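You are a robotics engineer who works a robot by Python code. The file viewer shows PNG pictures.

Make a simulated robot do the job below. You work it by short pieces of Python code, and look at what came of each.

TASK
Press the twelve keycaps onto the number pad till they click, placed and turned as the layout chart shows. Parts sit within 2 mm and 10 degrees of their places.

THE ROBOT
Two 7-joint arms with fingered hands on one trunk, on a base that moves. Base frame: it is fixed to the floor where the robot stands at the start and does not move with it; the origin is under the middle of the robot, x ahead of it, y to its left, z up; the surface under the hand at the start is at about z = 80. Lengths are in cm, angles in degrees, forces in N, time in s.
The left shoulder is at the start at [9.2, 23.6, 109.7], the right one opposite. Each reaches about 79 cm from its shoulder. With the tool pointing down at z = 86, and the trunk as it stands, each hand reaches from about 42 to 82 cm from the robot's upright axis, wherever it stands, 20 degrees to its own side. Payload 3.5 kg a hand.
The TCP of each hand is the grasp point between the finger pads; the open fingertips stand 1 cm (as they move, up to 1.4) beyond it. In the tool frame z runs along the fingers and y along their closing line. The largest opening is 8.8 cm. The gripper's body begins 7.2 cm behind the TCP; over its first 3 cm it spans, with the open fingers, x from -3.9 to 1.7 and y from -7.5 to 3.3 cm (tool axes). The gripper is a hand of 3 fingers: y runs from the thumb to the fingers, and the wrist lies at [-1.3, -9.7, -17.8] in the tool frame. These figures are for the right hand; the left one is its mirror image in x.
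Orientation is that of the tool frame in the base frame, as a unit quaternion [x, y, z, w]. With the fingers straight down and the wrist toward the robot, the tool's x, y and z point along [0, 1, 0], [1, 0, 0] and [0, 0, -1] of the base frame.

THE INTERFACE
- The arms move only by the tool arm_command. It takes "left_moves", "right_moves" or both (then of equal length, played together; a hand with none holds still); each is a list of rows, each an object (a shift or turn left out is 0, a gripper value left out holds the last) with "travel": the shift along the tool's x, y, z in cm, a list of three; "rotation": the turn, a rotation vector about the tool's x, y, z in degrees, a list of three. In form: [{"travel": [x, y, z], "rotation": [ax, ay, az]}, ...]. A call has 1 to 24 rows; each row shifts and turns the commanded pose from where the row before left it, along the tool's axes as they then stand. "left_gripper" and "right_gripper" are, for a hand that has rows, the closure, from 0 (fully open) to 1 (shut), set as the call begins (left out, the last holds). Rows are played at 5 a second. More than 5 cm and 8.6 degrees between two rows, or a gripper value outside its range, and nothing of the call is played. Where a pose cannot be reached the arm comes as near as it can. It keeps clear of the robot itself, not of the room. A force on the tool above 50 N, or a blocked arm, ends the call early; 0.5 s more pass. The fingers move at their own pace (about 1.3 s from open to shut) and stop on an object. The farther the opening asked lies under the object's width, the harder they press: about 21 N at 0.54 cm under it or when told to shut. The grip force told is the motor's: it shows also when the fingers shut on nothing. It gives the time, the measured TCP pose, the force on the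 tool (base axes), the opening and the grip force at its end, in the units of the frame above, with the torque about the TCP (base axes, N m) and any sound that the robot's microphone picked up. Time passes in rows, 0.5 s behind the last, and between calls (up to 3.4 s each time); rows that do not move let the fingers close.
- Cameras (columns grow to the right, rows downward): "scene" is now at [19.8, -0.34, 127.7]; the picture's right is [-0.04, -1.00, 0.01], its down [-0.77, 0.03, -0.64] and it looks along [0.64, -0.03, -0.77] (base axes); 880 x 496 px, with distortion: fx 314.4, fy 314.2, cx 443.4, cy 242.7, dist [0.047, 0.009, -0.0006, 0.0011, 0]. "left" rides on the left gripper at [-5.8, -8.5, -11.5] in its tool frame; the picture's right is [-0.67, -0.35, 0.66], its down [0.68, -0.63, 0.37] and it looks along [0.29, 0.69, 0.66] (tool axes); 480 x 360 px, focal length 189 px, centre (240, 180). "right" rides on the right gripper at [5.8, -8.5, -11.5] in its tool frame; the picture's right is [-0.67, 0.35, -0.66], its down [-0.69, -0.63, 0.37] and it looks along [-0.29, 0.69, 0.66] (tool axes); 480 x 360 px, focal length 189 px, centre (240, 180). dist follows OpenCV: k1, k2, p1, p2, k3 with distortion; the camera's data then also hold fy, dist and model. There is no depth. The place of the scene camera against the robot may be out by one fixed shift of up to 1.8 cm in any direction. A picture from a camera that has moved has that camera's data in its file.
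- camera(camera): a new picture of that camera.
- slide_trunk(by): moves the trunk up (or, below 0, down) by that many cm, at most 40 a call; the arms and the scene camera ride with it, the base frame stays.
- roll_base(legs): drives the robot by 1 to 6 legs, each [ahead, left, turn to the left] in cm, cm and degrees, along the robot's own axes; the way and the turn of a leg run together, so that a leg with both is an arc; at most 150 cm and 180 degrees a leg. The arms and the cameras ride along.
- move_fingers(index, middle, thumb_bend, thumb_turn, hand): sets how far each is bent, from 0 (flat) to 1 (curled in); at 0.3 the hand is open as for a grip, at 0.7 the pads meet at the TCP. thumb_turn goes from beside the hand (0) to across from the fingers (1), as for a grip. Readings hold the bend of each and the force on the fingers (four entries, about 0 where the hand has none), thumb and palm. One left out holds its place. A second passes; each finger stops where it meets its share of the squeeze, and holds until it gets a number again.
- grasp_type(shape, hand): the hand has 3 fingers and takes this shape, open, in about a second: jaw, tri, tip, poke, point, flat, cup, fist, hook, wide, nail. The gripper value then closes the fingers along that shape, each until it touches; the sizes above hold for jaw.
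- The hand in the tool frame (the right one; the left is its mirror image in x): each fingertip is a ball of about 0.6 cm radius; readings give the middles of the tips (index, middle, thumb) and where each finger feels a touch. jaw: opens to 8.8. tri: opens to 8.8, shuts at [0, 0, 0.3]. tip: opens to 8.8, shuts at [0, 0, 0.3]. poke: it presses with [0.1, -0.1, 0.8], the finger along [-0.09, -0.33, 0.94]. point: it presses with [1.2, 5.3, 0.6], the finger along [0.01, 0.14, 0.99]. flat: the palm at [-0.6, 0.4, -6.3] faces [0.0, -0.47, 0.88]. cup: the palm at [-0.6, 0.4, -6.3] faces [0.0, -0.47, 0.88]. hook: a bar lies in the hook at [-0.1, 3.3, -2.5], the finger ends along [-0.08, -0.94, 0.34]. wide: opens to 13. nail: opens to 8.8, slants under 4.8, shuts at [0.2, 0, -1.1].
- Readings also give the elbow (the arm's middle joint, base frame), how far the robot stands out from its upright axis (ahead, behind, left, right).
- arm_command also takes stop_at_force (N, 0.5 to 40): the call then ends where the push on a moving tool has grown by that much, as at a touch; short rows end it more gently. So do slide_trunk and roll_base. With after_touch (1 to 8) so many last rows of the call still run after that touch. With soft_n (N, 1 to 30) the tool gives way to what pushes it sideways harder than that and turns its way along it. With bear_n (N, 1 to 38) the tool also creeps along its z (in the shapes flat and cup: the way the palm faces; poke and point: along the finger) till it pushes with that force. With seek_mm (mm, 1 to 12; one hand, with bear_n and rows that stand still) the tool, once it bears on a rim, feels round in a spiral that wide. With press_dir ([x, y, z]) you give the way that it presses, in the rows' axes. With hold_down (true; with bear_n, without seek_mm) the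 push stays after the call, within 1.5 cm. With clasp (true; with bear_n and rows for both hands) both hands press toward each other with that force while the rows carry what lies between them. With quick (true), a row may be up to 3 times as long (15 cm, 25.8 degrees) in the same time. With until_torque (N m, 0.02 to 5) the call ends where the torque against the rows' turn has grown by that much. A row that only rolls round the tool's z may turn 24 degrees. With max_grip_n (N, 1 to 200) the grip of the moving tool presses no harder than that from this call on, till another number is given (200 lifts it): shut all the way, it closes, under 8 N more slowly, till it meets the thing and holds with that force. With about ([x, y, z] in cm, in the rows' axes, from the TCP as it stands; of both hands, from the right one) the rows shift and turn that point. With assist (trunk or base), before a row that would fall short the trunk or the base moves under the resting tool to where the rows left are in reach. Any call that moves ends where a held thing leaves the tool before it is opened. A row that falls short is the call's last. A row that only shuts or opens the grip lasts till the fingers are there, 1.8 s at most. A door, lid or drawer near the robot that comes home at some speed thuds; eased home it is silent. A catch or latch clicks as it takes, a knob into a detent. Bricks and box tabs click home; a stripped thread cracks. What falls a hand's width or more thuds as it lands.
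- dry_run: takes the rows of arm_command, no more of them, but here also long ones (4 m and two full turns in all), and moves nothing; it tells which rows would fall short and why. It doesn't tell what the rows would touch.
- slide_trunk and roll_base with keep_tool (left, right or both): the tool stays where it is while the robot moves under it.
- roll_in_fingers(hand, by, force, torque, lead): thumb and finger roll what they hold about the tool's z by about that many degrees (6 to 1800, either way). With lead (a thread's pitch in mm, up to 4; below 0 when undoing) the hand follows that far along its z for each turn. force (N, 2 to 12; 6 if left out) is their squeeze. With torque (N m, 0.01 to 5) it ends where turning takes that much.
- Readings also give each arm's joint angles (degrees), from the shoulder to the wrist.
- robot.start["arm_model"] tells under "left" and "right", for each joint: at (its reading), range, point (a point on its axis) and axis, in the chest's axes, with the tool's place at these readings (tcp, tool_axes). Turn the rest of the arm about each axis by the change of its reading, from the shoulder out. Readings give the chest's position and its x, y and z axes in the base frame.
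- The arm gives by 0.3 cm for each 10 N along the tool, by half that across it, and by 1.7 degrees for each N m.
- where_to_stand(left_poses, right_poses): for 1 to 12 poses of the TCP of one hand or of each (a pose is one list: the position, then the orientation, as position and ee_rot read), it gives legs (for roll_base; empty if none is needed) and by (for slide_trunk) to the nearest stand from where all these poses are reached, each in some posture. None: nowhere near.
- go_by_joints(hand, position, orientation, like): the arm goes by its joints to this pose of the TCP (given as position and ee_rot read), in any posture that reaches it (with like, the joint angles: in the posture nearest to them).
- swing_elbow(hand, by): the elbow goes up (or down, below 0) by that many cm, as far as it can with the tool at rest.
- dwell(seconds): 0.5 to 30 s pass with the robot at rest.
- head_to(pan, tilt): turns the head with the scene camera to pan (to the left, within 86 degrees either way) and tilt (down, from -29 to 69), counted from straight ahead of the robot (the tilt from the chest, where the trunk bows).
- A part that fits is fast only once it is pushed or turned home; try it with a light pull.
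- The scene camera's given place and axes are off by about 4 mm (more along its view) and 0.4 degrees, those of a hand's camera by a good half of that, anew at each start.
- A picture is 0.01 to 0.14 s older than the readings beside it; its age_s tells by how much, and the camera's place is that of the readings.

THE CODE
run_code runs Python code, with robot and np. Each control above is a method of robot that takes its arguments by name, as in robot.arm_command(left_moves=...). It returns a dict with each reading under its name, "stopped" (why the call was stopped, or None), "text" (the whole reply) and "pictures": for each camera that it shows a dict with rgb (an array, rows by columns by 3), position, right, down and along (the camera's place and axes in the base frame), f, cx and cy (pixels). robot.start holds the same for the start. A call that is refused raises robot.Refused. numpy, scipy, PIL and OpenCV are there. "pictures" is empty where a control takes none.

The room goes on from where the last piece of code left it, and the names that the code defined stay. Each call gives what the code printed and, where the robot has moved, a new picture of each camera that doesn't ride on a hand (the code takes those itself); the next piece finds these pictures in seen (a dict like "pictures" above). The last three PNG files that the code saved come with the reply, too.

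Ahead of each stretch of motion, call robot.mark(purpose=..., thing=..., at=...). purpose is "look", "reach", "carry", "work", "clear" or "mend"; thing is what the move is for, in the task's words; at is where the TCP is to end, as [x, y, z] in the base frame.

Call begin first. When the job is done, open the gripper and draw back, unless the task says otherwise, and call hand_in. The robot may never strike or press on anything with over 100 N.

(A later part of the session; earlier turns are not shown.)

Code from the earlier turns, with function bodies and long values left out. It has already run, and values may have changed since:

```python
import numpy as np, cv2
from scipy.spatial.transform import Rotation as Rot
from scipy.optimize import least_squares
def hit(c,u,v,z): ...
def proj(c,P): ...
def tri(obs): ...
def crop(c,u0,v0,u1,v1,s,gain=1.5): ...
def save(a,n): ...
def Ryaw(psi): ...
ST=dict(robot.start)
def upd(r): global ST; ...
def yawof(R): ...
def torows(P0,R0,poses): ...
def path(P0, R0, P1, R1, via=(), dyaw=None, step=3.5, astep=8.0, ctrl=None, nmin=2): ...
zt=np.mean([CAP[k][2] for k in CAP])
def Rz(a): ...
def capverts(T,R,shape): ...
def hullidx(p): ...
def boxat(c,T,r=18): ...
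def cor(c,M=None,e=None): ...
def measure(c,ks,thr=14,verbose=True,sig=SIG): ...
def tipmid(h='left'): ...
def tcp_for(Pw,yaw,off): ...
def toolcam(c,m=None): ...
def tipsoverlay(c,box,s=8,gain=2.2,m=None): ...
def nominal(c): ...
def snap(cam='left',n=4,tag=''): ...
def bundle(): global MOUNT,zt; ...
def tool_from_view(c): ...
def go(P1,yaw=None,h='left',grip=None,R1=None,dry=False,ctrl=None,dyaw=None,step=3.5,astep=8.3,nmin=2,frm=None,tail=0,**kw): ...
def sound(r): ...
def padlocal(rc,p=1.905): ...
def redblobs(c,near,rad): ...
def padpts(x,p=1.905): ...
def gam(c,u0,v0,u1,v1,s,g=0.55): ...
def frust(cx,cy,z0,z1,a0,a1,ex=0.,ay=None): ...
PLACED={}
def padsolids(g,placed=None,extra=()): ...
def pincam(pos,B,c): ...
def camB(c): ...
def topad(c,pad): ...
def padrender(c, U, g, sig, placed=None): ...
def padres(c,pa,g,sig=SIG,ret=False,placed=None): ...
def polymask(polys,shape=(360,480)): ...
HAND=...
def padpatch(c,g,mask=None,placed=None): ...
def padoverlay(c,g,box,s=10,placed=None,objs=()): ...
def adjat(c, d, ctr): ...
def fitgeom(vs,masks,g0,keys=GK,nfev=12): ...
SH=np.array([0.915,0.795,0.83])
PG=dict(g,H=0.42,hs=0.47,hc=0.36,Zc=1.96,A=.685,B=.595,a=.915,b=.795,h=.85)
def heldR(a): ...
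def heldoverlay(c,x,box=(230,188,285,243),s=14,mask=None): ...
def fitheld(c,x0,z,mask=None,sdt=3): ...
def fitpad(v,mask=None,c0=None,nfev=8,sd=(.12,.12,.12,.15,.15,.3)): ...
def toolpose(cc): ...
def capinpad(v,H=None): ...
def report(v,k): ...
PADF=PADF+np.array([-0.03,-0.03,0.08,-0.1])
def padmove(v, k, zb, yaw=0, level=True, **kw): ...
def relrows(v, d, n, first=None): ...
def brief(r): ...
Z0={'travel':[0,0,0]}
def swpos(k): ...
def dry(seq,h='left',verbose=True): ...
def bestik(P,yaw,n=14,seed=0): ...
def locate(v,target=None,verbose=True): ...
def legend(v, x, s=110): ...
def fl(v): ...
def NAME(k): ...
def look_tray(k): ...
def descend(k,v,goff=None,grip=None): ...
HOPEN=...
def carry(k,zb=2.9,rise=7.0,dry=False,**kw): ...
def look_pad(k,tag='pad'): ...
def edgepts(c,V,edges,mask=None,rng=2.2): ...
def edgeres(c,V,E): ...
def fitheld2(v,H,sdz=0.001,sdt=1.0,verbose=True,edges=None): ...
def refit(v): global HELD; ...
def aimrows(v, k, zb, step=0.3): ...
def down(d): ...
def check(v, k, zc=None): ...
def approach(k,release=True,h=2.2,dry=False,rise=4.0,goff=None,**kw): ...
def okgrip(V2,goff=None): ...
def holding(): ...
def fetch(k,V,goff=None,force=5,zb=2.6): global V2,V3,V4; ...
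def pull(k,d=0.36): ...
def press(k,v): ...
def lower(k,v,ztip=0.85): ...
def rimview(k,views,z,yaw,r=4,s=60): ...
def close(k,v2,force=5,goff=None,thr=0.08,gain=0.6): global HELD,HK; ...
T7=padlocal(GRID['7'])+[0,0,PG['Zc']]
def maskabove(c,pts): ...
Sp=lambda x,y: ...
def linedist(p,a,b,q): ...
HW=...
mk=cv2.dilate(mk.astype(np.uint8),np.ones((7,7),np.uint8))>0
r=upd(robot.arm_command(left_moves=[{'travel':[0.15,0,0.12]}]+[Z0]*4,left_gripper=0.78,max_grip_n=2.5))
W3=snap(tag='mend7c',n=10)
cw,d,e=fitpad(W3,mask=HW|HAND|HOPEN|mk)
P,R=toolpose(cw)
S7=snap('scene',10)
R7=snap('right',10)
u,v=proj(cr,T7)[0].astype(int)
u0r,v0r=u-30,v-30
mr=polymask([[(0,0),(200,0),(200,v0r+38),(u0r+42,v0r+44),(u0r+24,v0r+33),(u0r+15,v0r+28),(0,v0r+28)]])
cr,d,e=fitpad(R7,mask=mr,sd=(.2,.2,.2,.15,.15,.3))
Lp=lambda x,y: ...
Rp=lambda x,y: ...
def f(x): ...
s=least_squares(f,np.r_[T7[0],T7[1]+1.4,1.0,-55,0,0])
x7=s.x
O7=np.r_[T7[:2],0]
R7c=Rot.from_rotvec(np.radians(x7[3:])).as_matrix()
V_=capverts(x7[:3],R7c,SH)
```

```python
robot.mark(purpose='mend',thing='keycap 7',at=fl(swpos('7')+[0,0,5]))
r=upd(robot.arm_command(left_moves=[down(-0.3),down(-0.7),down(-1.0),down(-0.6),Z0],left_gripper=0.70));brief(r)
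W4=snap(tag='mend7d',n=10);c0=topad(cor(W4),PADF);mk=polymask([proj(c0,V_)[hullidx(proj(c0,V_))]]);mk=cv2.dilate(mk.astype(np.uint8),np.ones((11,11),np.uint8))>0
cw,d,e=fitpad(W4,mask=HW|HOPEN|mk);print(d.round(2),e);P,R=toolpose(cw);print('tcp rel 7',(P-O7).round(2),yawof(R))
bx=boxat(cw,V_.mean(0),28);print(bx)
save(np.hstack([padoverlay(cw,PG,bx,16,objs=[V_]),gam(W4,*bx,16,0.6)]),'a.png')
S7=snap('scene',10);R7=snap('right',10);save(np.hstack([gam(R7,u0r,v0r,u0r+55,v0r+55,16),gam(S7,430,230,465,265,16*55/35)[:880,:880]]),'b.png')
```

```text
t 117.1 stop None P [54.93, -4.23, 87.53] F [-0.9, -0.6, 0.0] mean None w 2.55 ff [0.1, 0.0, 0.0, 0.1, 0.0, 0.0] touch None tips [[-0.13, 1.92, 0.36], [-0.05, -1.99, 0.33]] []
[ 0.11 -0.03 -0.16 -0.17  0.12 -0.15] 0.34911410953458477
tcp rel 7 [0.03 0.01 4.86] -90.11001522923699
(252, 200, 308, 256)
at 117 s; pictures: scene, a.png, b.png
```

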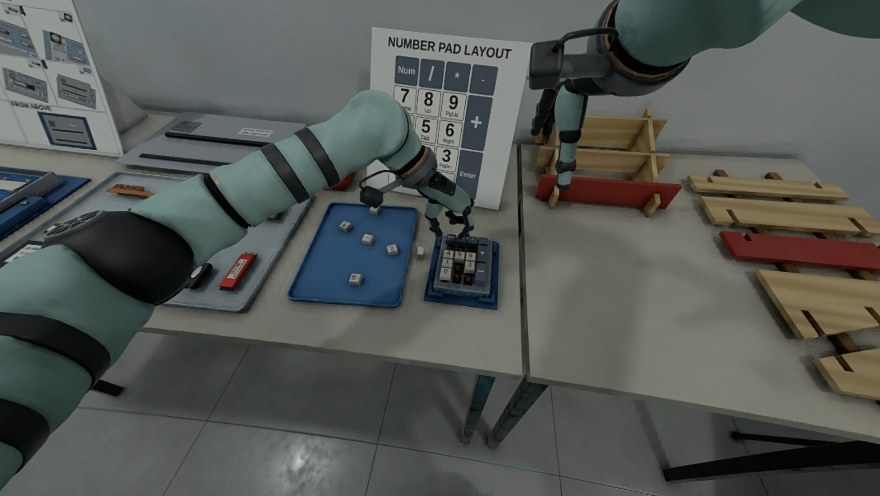

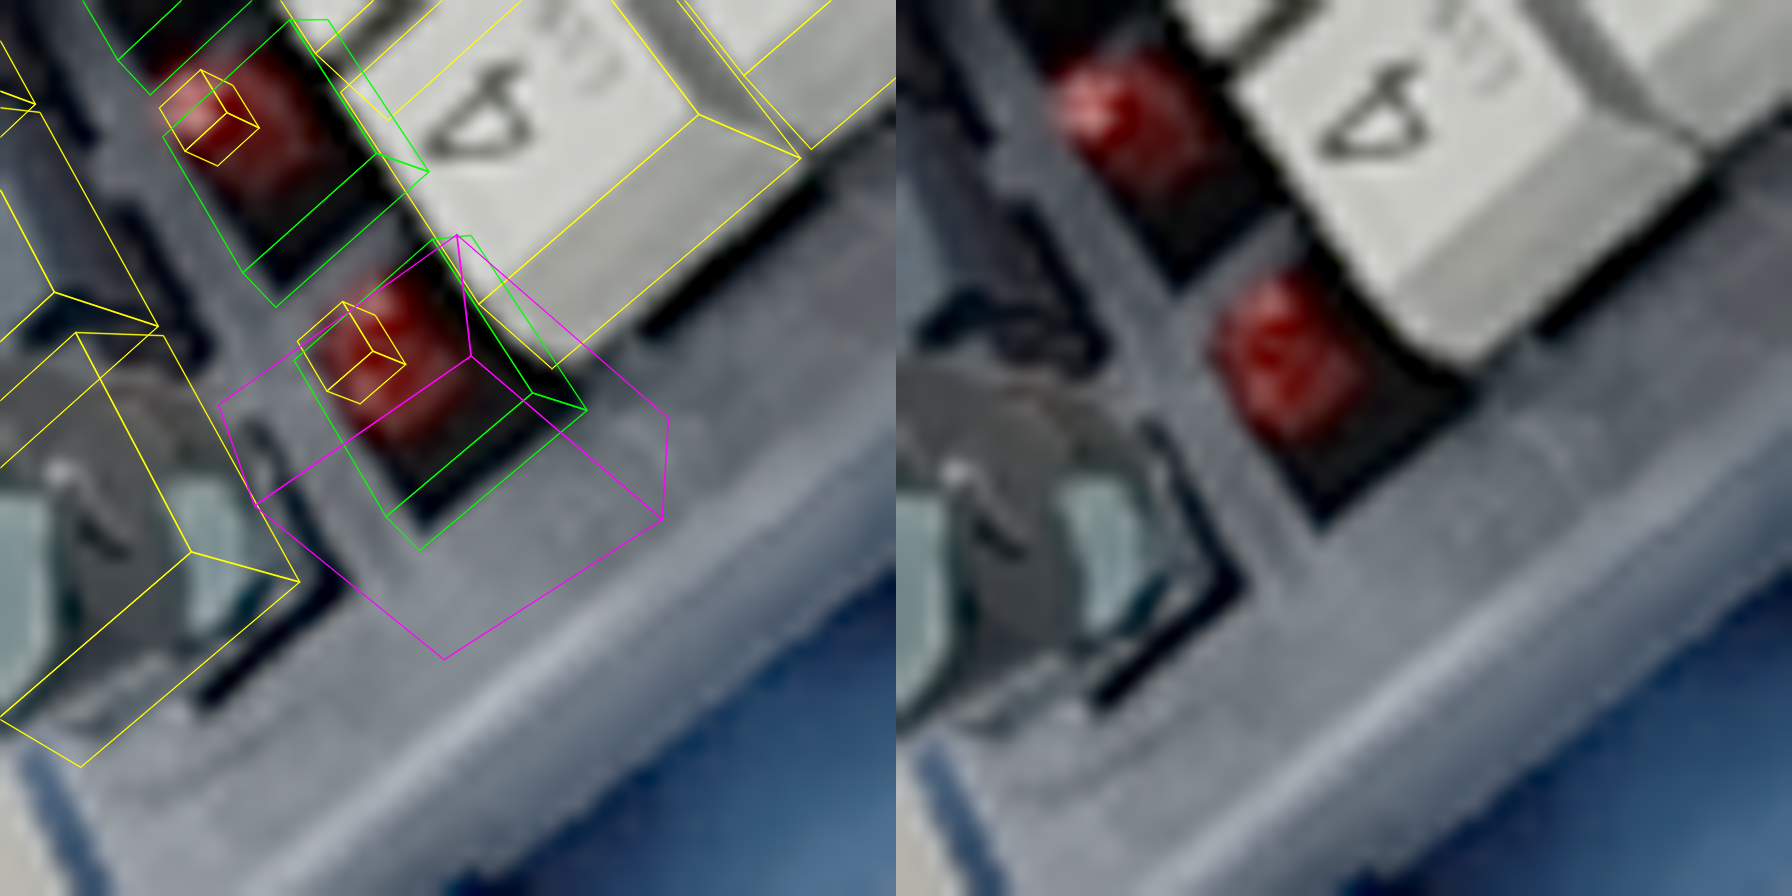

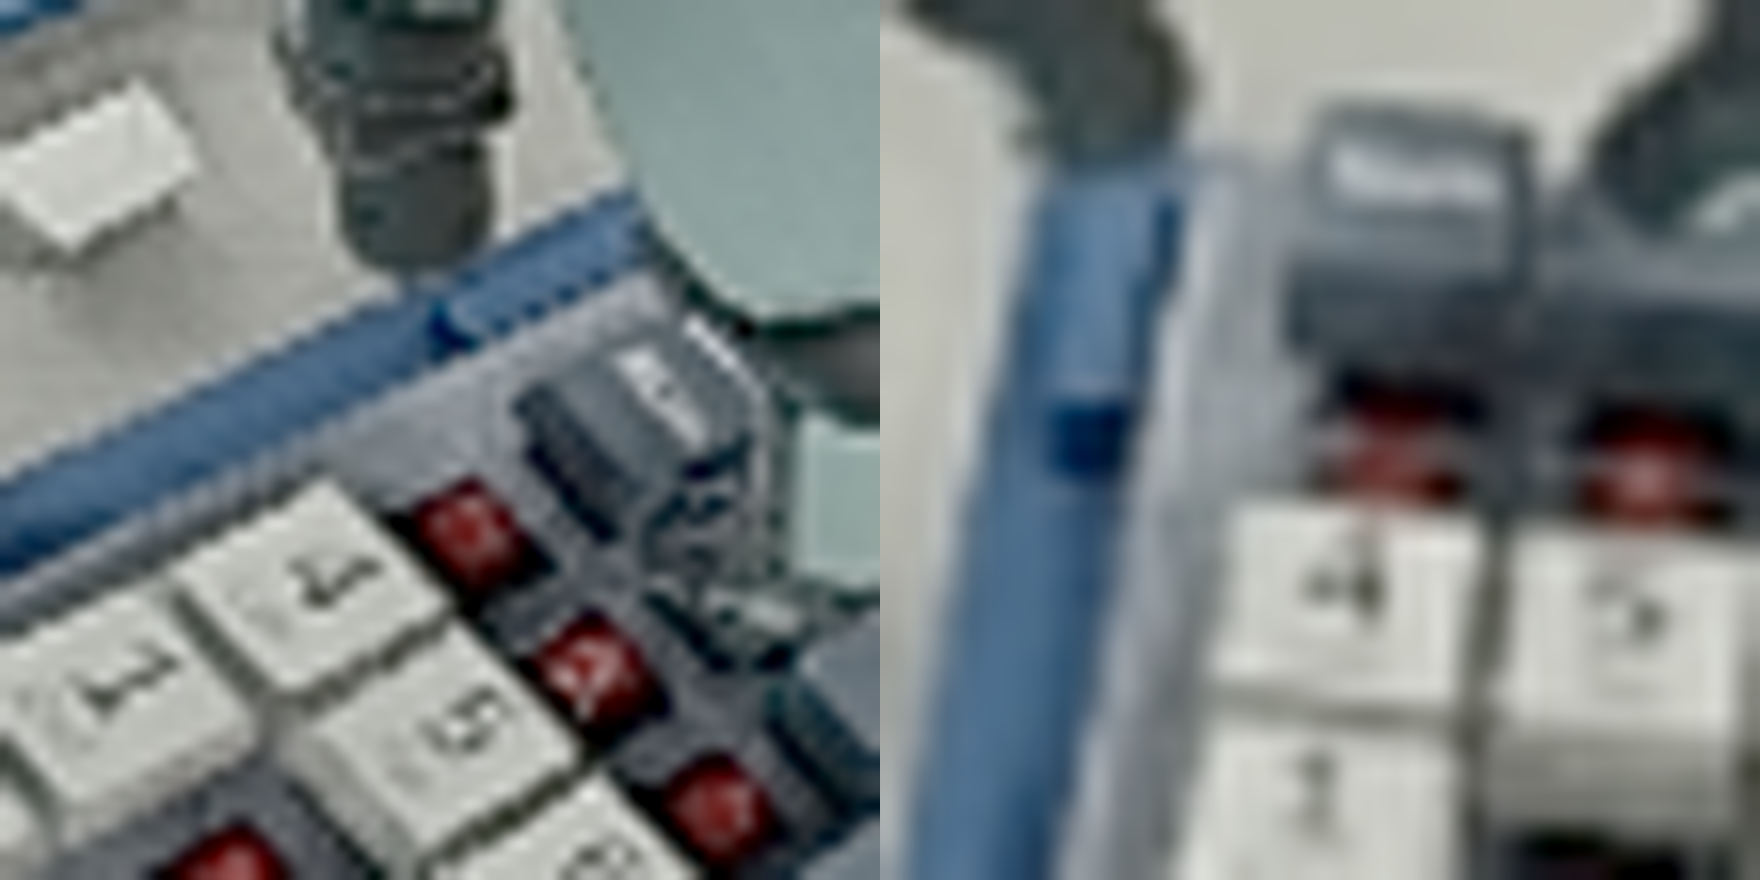

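```python
print(ST['text'].split('head pan')[1])
W5=snap(tag='mend7e',n=10)
save(crop(W5,0,0,480,360,3,1.6),'a.png')
save(np.hstack([gam(R7,u0r-25,v0r-20,u0r+30,v0r+35,16,.8),gam(S7,403,235,438,270,16*55/35,.8)[:880,:880]]),'b.png')
print(hit(cor(S7),420,252,81.2),W5['position'],W4['position'])
```

```text
, tilt: [-2.4, 38.4]
[56.19770992  1.1723248  81.2       ] [50.63033745  5.21278657 98.9499478 ] [50.63033745  5.21278657 98.9499478 ]
at 117 s; pictures: a.png, b.png
```

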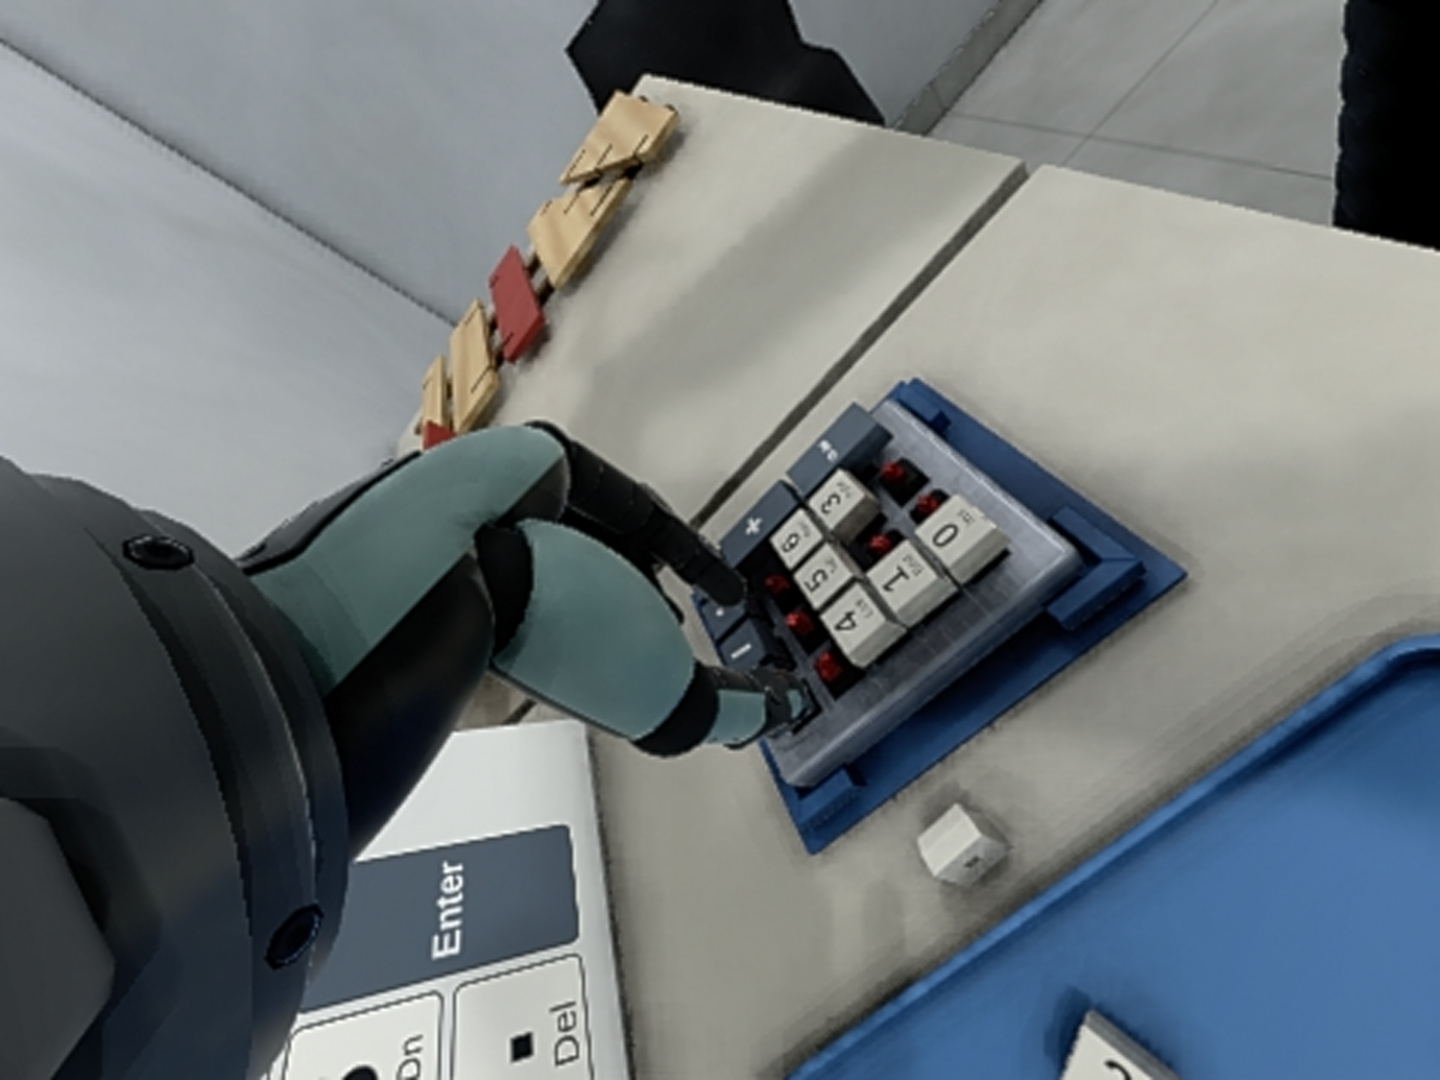

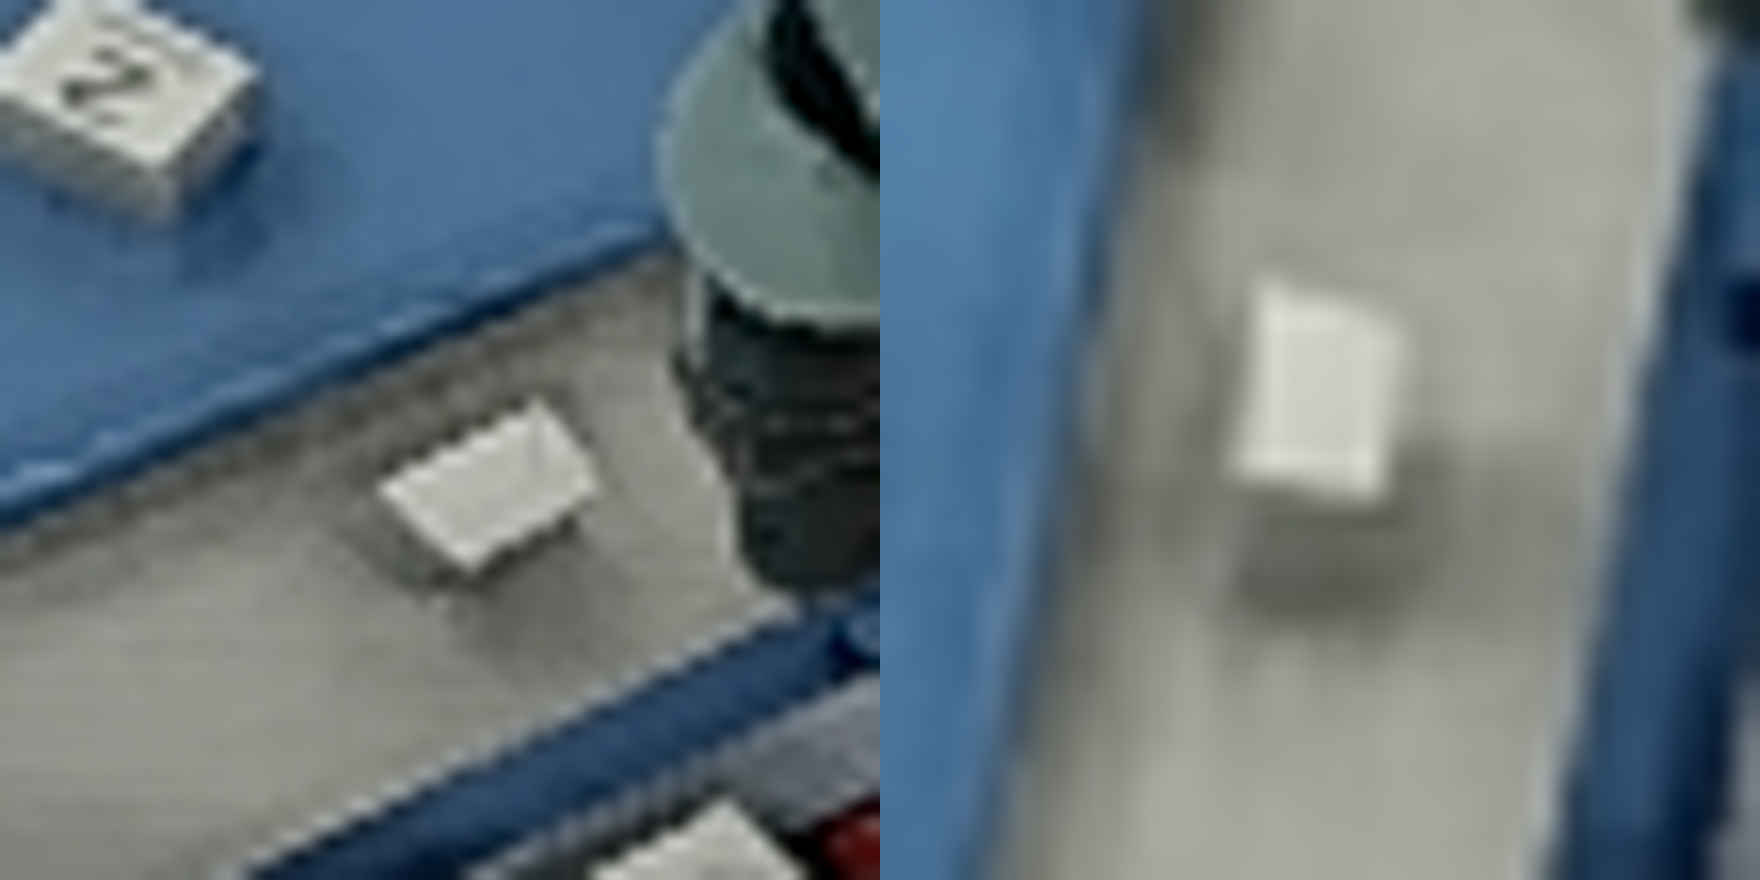

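```python
save(gam(W5,298,258,342,302,20,0.9),'a.png')
mr=polymask([[(u0r+18,0),(200,0),(200,v0r+45),(u0r+42,v0r+44),(u0r+36,v0r+20),(u0r+18,v0r+18)]])
cr,d,e=fitpad(R7,mask=mr,sd=(.2,.2,.2,.15,.15,.3));print(d.round(2),e)
Rq=lambda x,y:np.array([u0r-25+x/16,v0r-20+y/16])
print([ (hit(cr,*Rq(*q),-0.45)).round(2) for q in ((380,487),(540,398),(600,490),(468,572))])
```

```text
[-0.07 -0.03 -0.07 -0.    0.12 -0.2 ] 0.30975325295090606
[array([ 2.13,  7.63, -0.45]), array([ 3.9 ,  7.87, -0.45]), array([ 3.73,  6.74, -0.45]), array([ 2.21,  6.5 , -0.45])]
at 117 s; pictures: a.png
```

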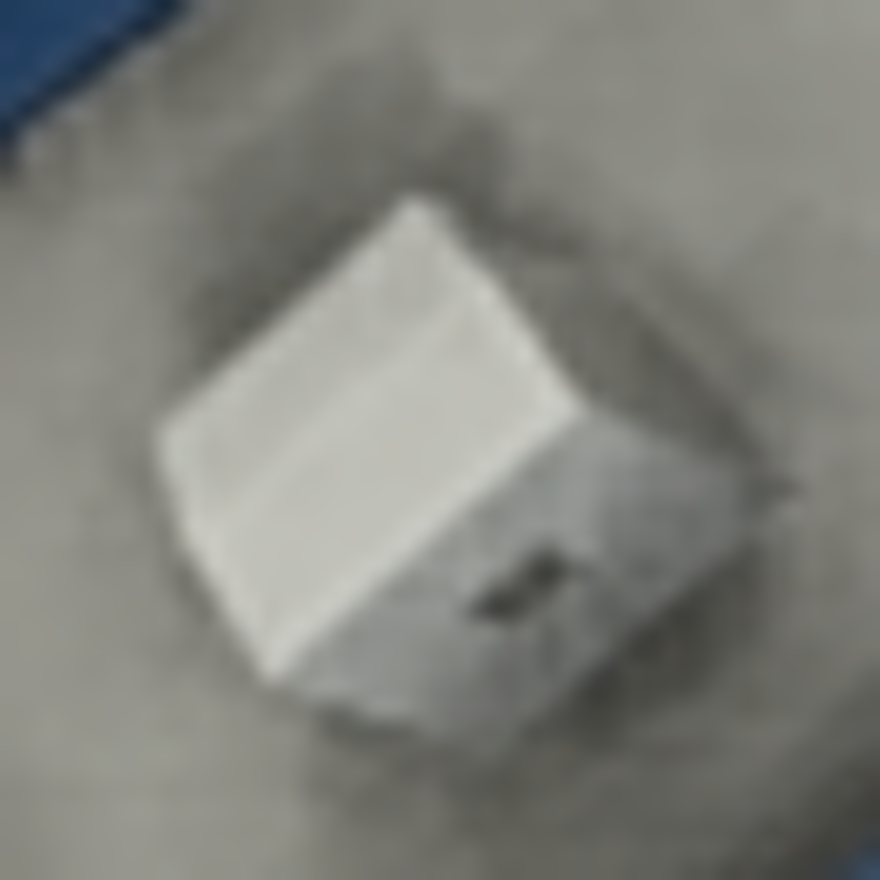

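```python
Lq=lambda x,y:np.array([298+x/20,258+y/20]);Sq=lambda x,y:np.array([403+(x-880)/25.14,235+y/25.14])
ms=polymask([[(300,100),(480,100),(480,243),(300,243)]],(496,880));cs_,d,e=fitpad(S7,mask=ms,sd=(.3,.3,.3,.15,.15,.3));print(d.round(2),e)
C={'topnear':(Lq(415,192),Rq(468,574),Sq(1385,502)),'topfar':(Lq(152,435),Rq(602,490),Sq(1408,328)),'botfar':(Lq(272,685),Rq(540,396),Sq(1257,280)),'botnear':(Lq(585,405),Rq(378,487),Sq(1232,475))}
Q={}
for k,(a,b,c) in C.items():
    Q[k],e=tri([(cw,*a),(cr,*b),(cs_,*c)]);print(k,Q[k].round(2),e)
print(np.linalg.norm(Q['topnear']-Q['topfar']),np.linalg.norm(Q['botnear']-Q['botfar']),np.linalg.norm(Q['topnear']-Q['botnear']),np.linalg.norm(Q['topfar']-Q['botfar']))
# cap frame: x = legend up, y = left, z = top normal; its left face is now uppermost
def f(x):
    V_=capverts(x[:3],Rot.from_rotvec(np.radians(x[3:6])).as_matrix(),[x[6],x[7],x[8]]);r=[]
    for k,i in (('topnear',1),('topfar',0),('botfar',4),('botnear',5)):
        for c,q in zip((cw,cr,cs_),C[k]):r+=list((proj(c,V_[i])[0]-q)/.3)
    r+=list((proj(cw,V_[6])[0]-Lq(768,495))/.8)+list((proj(cw,V_[7])[0]-Lq(490,752))/.8)+list((proj(cw,V_[4:].mean(0))[0]-Lq(520,588))/.5)
    return np.array(r)
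s=least_squares(f,np.r_[3,6.6,-1.3,98,0,0,SH]);x7=s.x;print(x7.round(2),s.fun.round(1))
R7c=Rot.from_rotvec(np.radians(x7[3:6])).as_matrix();V_=capverts(x7[:3],R7c,x7[6:]);print(V_.round(2),R7c.round(2),V_.mean(0).round(2))
save(padoverlay(cw,PG,(298,258,342,302),20,objs=[V_]),'a.png')
```

```text
[ 0.34 -0.01 -0.45  0.08  0.12  0.14] 0.2864395500280368
topnear [ 2.34  6.63 -0.99] [array([-0.1,  0.3]), array([-0.2,  0.2]), array([ 0. , -0.1])]
topfar [ 3.87  6.81 -0.89] [array([-0.3,  0. ]), array([0. , 0.4]), array([-0.4, -0.2])]
botfar [ 3.85  7.86 -0.49] [array([-0.5,  0.4]), array([-0.3,  0.4]), array([-0.1, -0.2])]
botnear [ 2.12  7.67 -0.57] [array([0.1, 0.4]), array([-0.2,  0.2]), array([ 0.1, -0.2])]
1.5477181953719314 1.743945236774652 1.1409216428905287 1.1283737319979381
[  3.09   6.88  -1.63 101.09   4.32   5.83   0.87   0.77   1.06] [-1.1  0.8 -0.9 -0.2 -0.3 -1.3 -1.  -0.2 -0.3  1.3 -1.3 -0.7 -0.7  0.1
 -1.2  2.4  0.1  0.4  0.2  0.3 -0.7  1.2  0.7 -0.1  1.1  0.1 -0.6  0.5
  1.2  0.2]
[[ 3.85  6.81 -0.86]
 [ 2.32  6.65 -0.9 ]
 [ 2.33  6.95 -2.41]
 [ 3.86  7.11 -2.37]
 [ 3.83  7.84 -0.55]
 [ 2.11  7.65 -0.6 ]
 [ 2.12  7.99 -2.3 ]
 [ 3.84  8.18 -2.26]] [[ 0.99 -0.01  0.11]
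 [ 0.11 -0.19 -0.97]
 [ 0.03  0.98 -0.19]] [ 3.03  7.4  -1.53]
at 117 s; pictures: a.png
```

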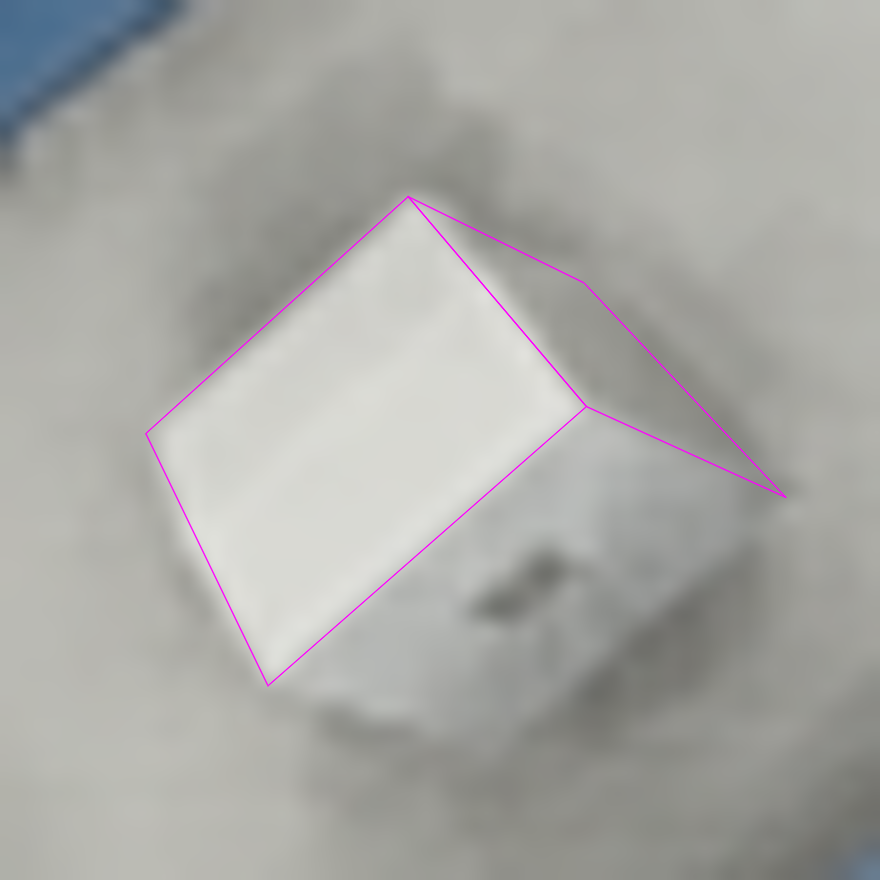

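```python
SH2=np.array([0.88,0.77,1.03]);x7c=x7.copy()
ax=np.array([R7c[0,0],R7c[1,0],0]);ax/=np.linalg.norm(ax);psi=np.degrees(np.arctan2(ax[1],ax[0]))
def Rt(psi,phi):return Rot.from_rotvec(np.radians(phi)*(Rz(psi)@[1,0,0])).as_matrix()@Ryaw(psi)
PIN=x7[:3]-0.55*R7c[:,2]+[0,0,0.1];TIPM=np.array([-0.05,0,0.36])
def w_(P,R):return PADF[:3]+Rz(PADF[3])@P,Rz(PADF[3])@R
P,R=toolpose(cw);Rg=Rt(psi,15);Pg=PIN-Rg@TIPM;Ppre=Pg-Rg[:,2]*2.6
ps=path(P,R,Ppre,Rg,dyaw=psi-yawof(R),ctrl=[P+[0,2,0.5],Ppre+[0,0,3]],astep=8.4)
# check the later poses too: lift, carry over the tray, lean the other way
SET=Rz(-PADF[3])@(np.array([53,8.5,zt])-PADF[:3]);Rs=Rt(5,-55);print(SET)
later=[(Pg,Rg),(Pg+[0,0,3],Rg)]+[(Pg+(SET-Pg)*f+[0,0,3*(1-f*f)],Rt(psi,15-70*f)) for f in (.25,.5,.75,1)]
print(len(ps),robot.dry_run(left_moves=torows(P,R,ps+later))['text'])
robot.mark(purpose='mend',thing='keycap 7',at=fl(w_(Pg,Rg)[0]))
r=upd(robot.arm_command(left_moves=torows(P,R,ps)+[Z0]*2,left_gripper=0.68));brief(r)
W6=snap(tag='mend7f',n=10);cw,d,e=fitpad(W6,mask=HW|HOPEN);print(d.round(2),e);P,R=toolpose(cw);print('pinch point in tool',(R.T@(PIN-P)).round(2))
save(crop(W6,0,0,480,360,2,1.6),'a.png');bx=boxat(cw,V_.mean(0),28);print(bx)
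save(np.hstack([padoverlay(cw,PG,bx,16,objs=[V_]),gam(W6,*bx,16,0.9)]),'b.png')
```

```text
[-1.33231334 14.09971453 -1.00036585]
14 every row is in reach
left fingertips at the last pose, as now bent (base frame): [[54.8, 8.1, 81.6], [52.9, 12.2, 83.4], [50.9, 8.4, 81.5]]
t 120.5 stop None P [56.0, 0.26, 84.09] F [-0.1, 0.2, 0.9] mean [-0.33, 0.66, -0.35] w 2.7 ff [0.0, 0.0, 0.0, 0.1, 0.0, 0.0] touch None tips [[-0.05, 1.97, 0.28], [-0.05, -1.99, 0.33]] []
[-0.06  0.11  0.02  0.22  0.63 -0.02] 0.3066983348935032
pinch point in tool [-0.03  0.1   3.13]
(242, 191, 298, 247)
at 121 s; pictures: scene, a.png, b.png
```

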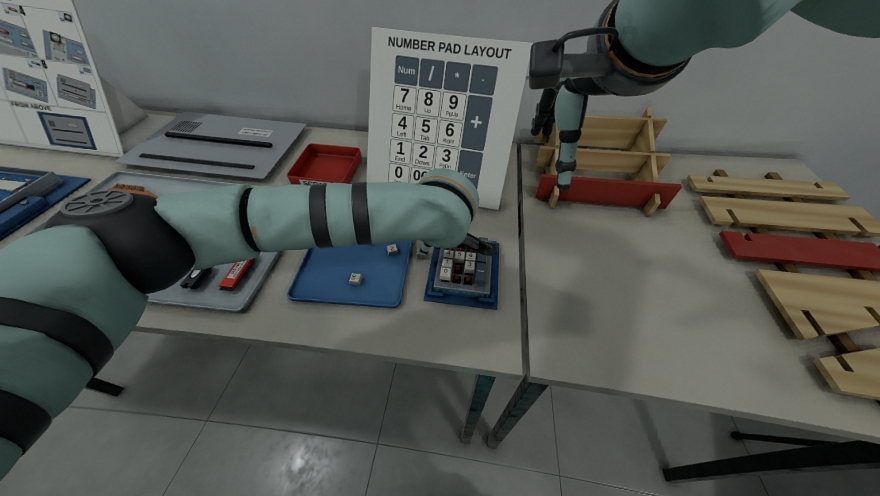

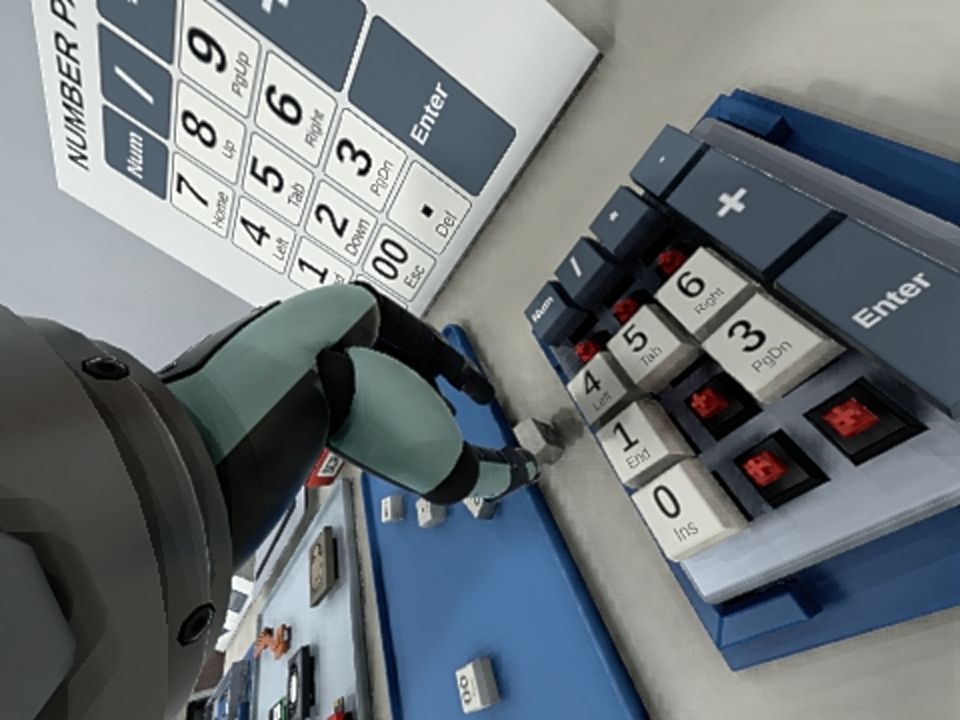

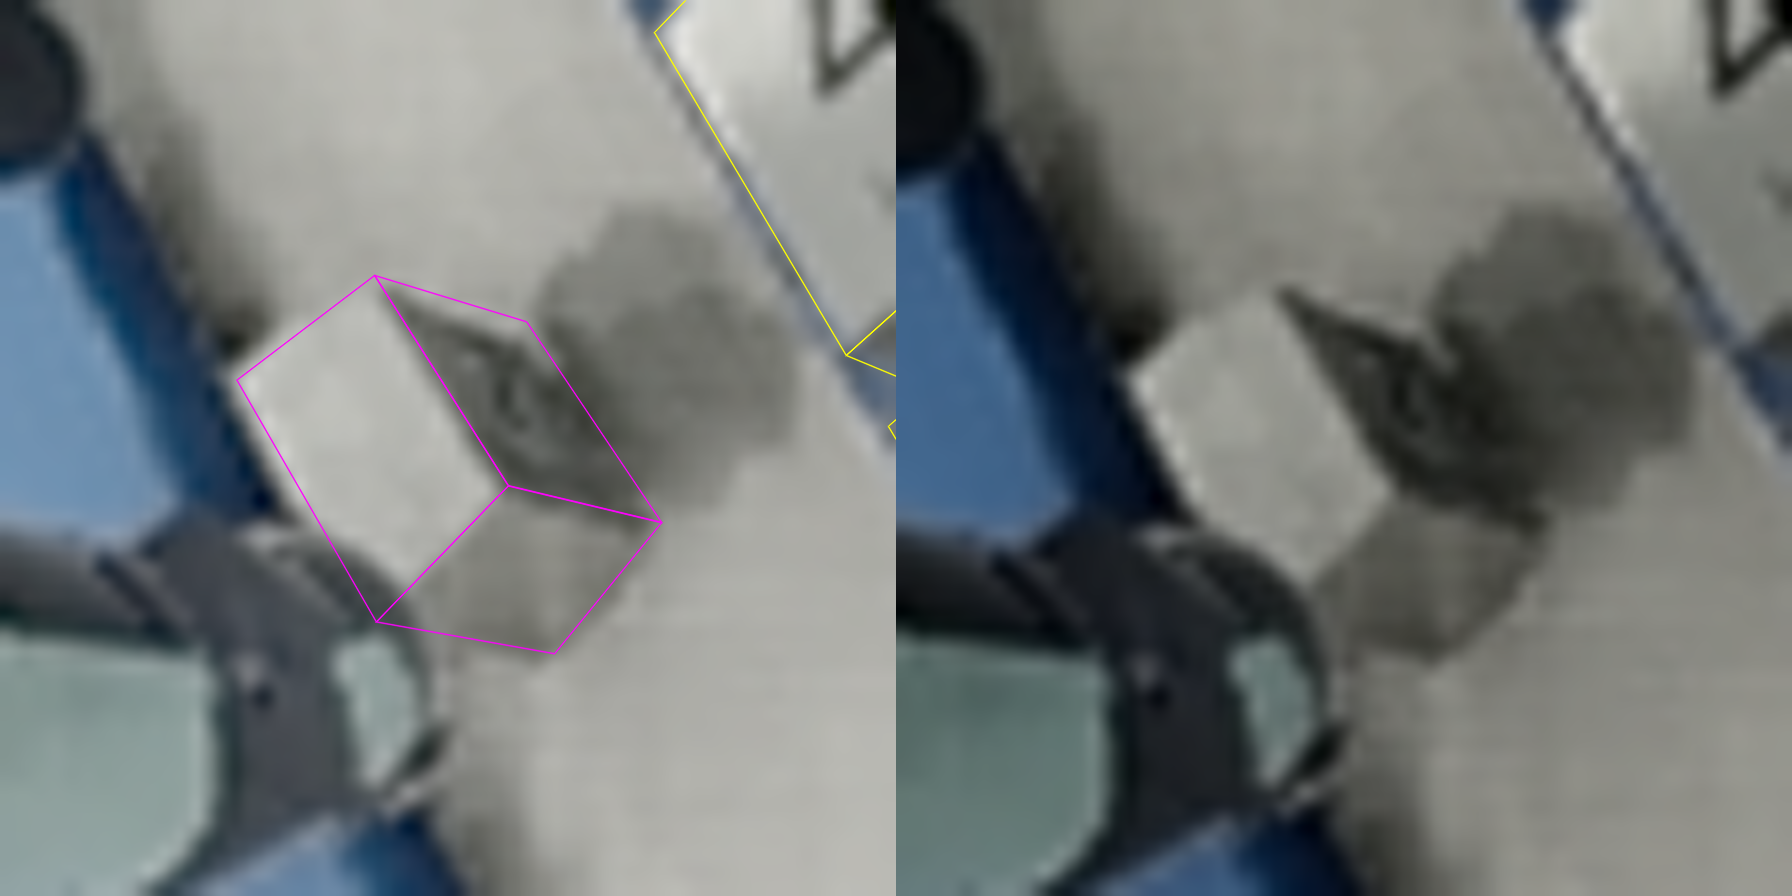

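```python
Pg=PIN+[0,-0.02,0]-Rg@TIPM
r=go(Pg,R1=Rg,frm=(P,R),ctrl=[Pg-Rg[:,2]*2.3,Pg-Rg[:,2]*0.8],step=0.8,tail=2);brief(r)
W7=snap(tag='mend7g',n=10);cw,d,e=fitpad(W7,mask=HW|HOPEN);print(d.round(2),e);P,R=toolpose(cw);pt=R.T@(PIN-P);print('pinch point in tool',pt.round(2))
bx=(222,180,282,240);save(np.hstack([padoverlay(cw,PG,bx,15,objs=[V_]),gam(W7,*bx,15,0.9)]),'b.png')
```

```text
t 122.0 stop None P [56.09, 1.25, 81.33] F [0.1, 0.1, 0.9] mean [-0.47, -0.11, 0.03] w 2.7 ff [0.0, 0.1, 0.0, 0.0, 0.0, 0.0] touch None tips [[-0.05, 1.97, 0.28], [-0.05, -1.99, 0.33]] []
[-0.01  0.04  0.06 -0.14  0.78 -0.28] 0.294875772648616
pinch point in tool [-0.08 -0.03  0.22]
at 122 s; pictures: scene, b.png
```

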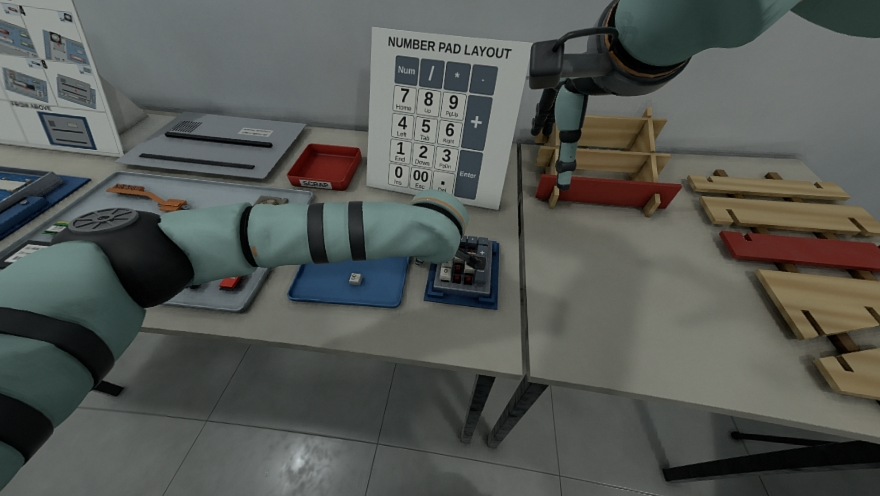

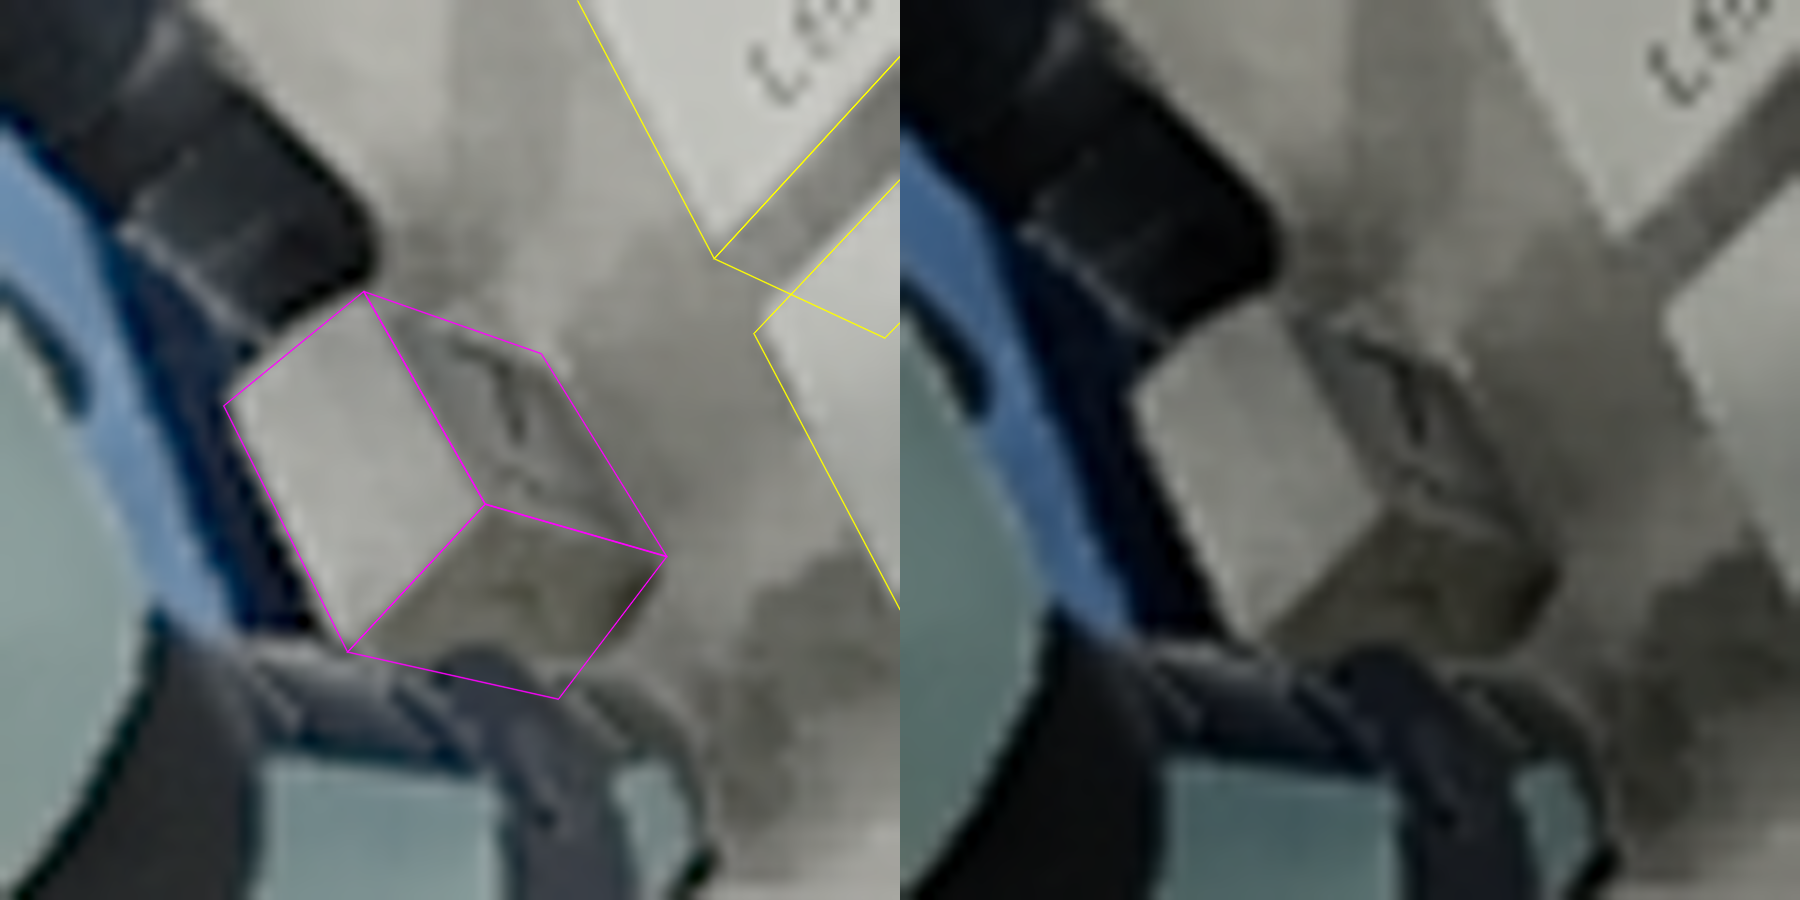

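```python
r=upd(robot.arm_command(left_moves=[Z0],left_gripper=1.0,max_grip_n=4));brief(r)
W8=snap(tag='mend7h',n=10);cw,d,e=fitpad(W8,mask=HW|HOPEN);P,R=toolpose(cw);pt=R.T@(PIN-P);print('pinch point in tool',pt.round(2))
save(np.hstack([padoverlay(cw,PG,bx,15,objs=[V_]),gam(W8,*bx,15,0.9)]),'b.png')
VT=(V_-P)@R;print(VT.round(2))
```

```text
t 123.1 stop None P [56.1, 1.25, 81.35] F [0.0, -0.2, 0.2] mean [0.09, -0.09, 0.13] w 1.41 ff [3.5, 0.0, 0.1, 0.0, 3.5, 0.1] touch [[-0.01, 1.08, 0.24], None, [0.05, -0.76, 0.34]] tips [[0.04, 1.41, 0.29], [-0.02, -1.32, 0.29]] []
pinch point in tool [-0.07 -0.03  0.25]
[[-0.59  0.73 -0.47]
 [-0.61 -0.81 -0.43]
 [-0.71 -0.77  1.1 ]
 [-0.68  0.77  1.07]
 [ 0.48  0.81 -0.5 ]
 [ 0.45 -0.93 -0.46]
 [ 0.35 -0.88  1.27]
 [ 0.37  0.85  1.23]]
at 123 s; pictures: scene, b.png
```

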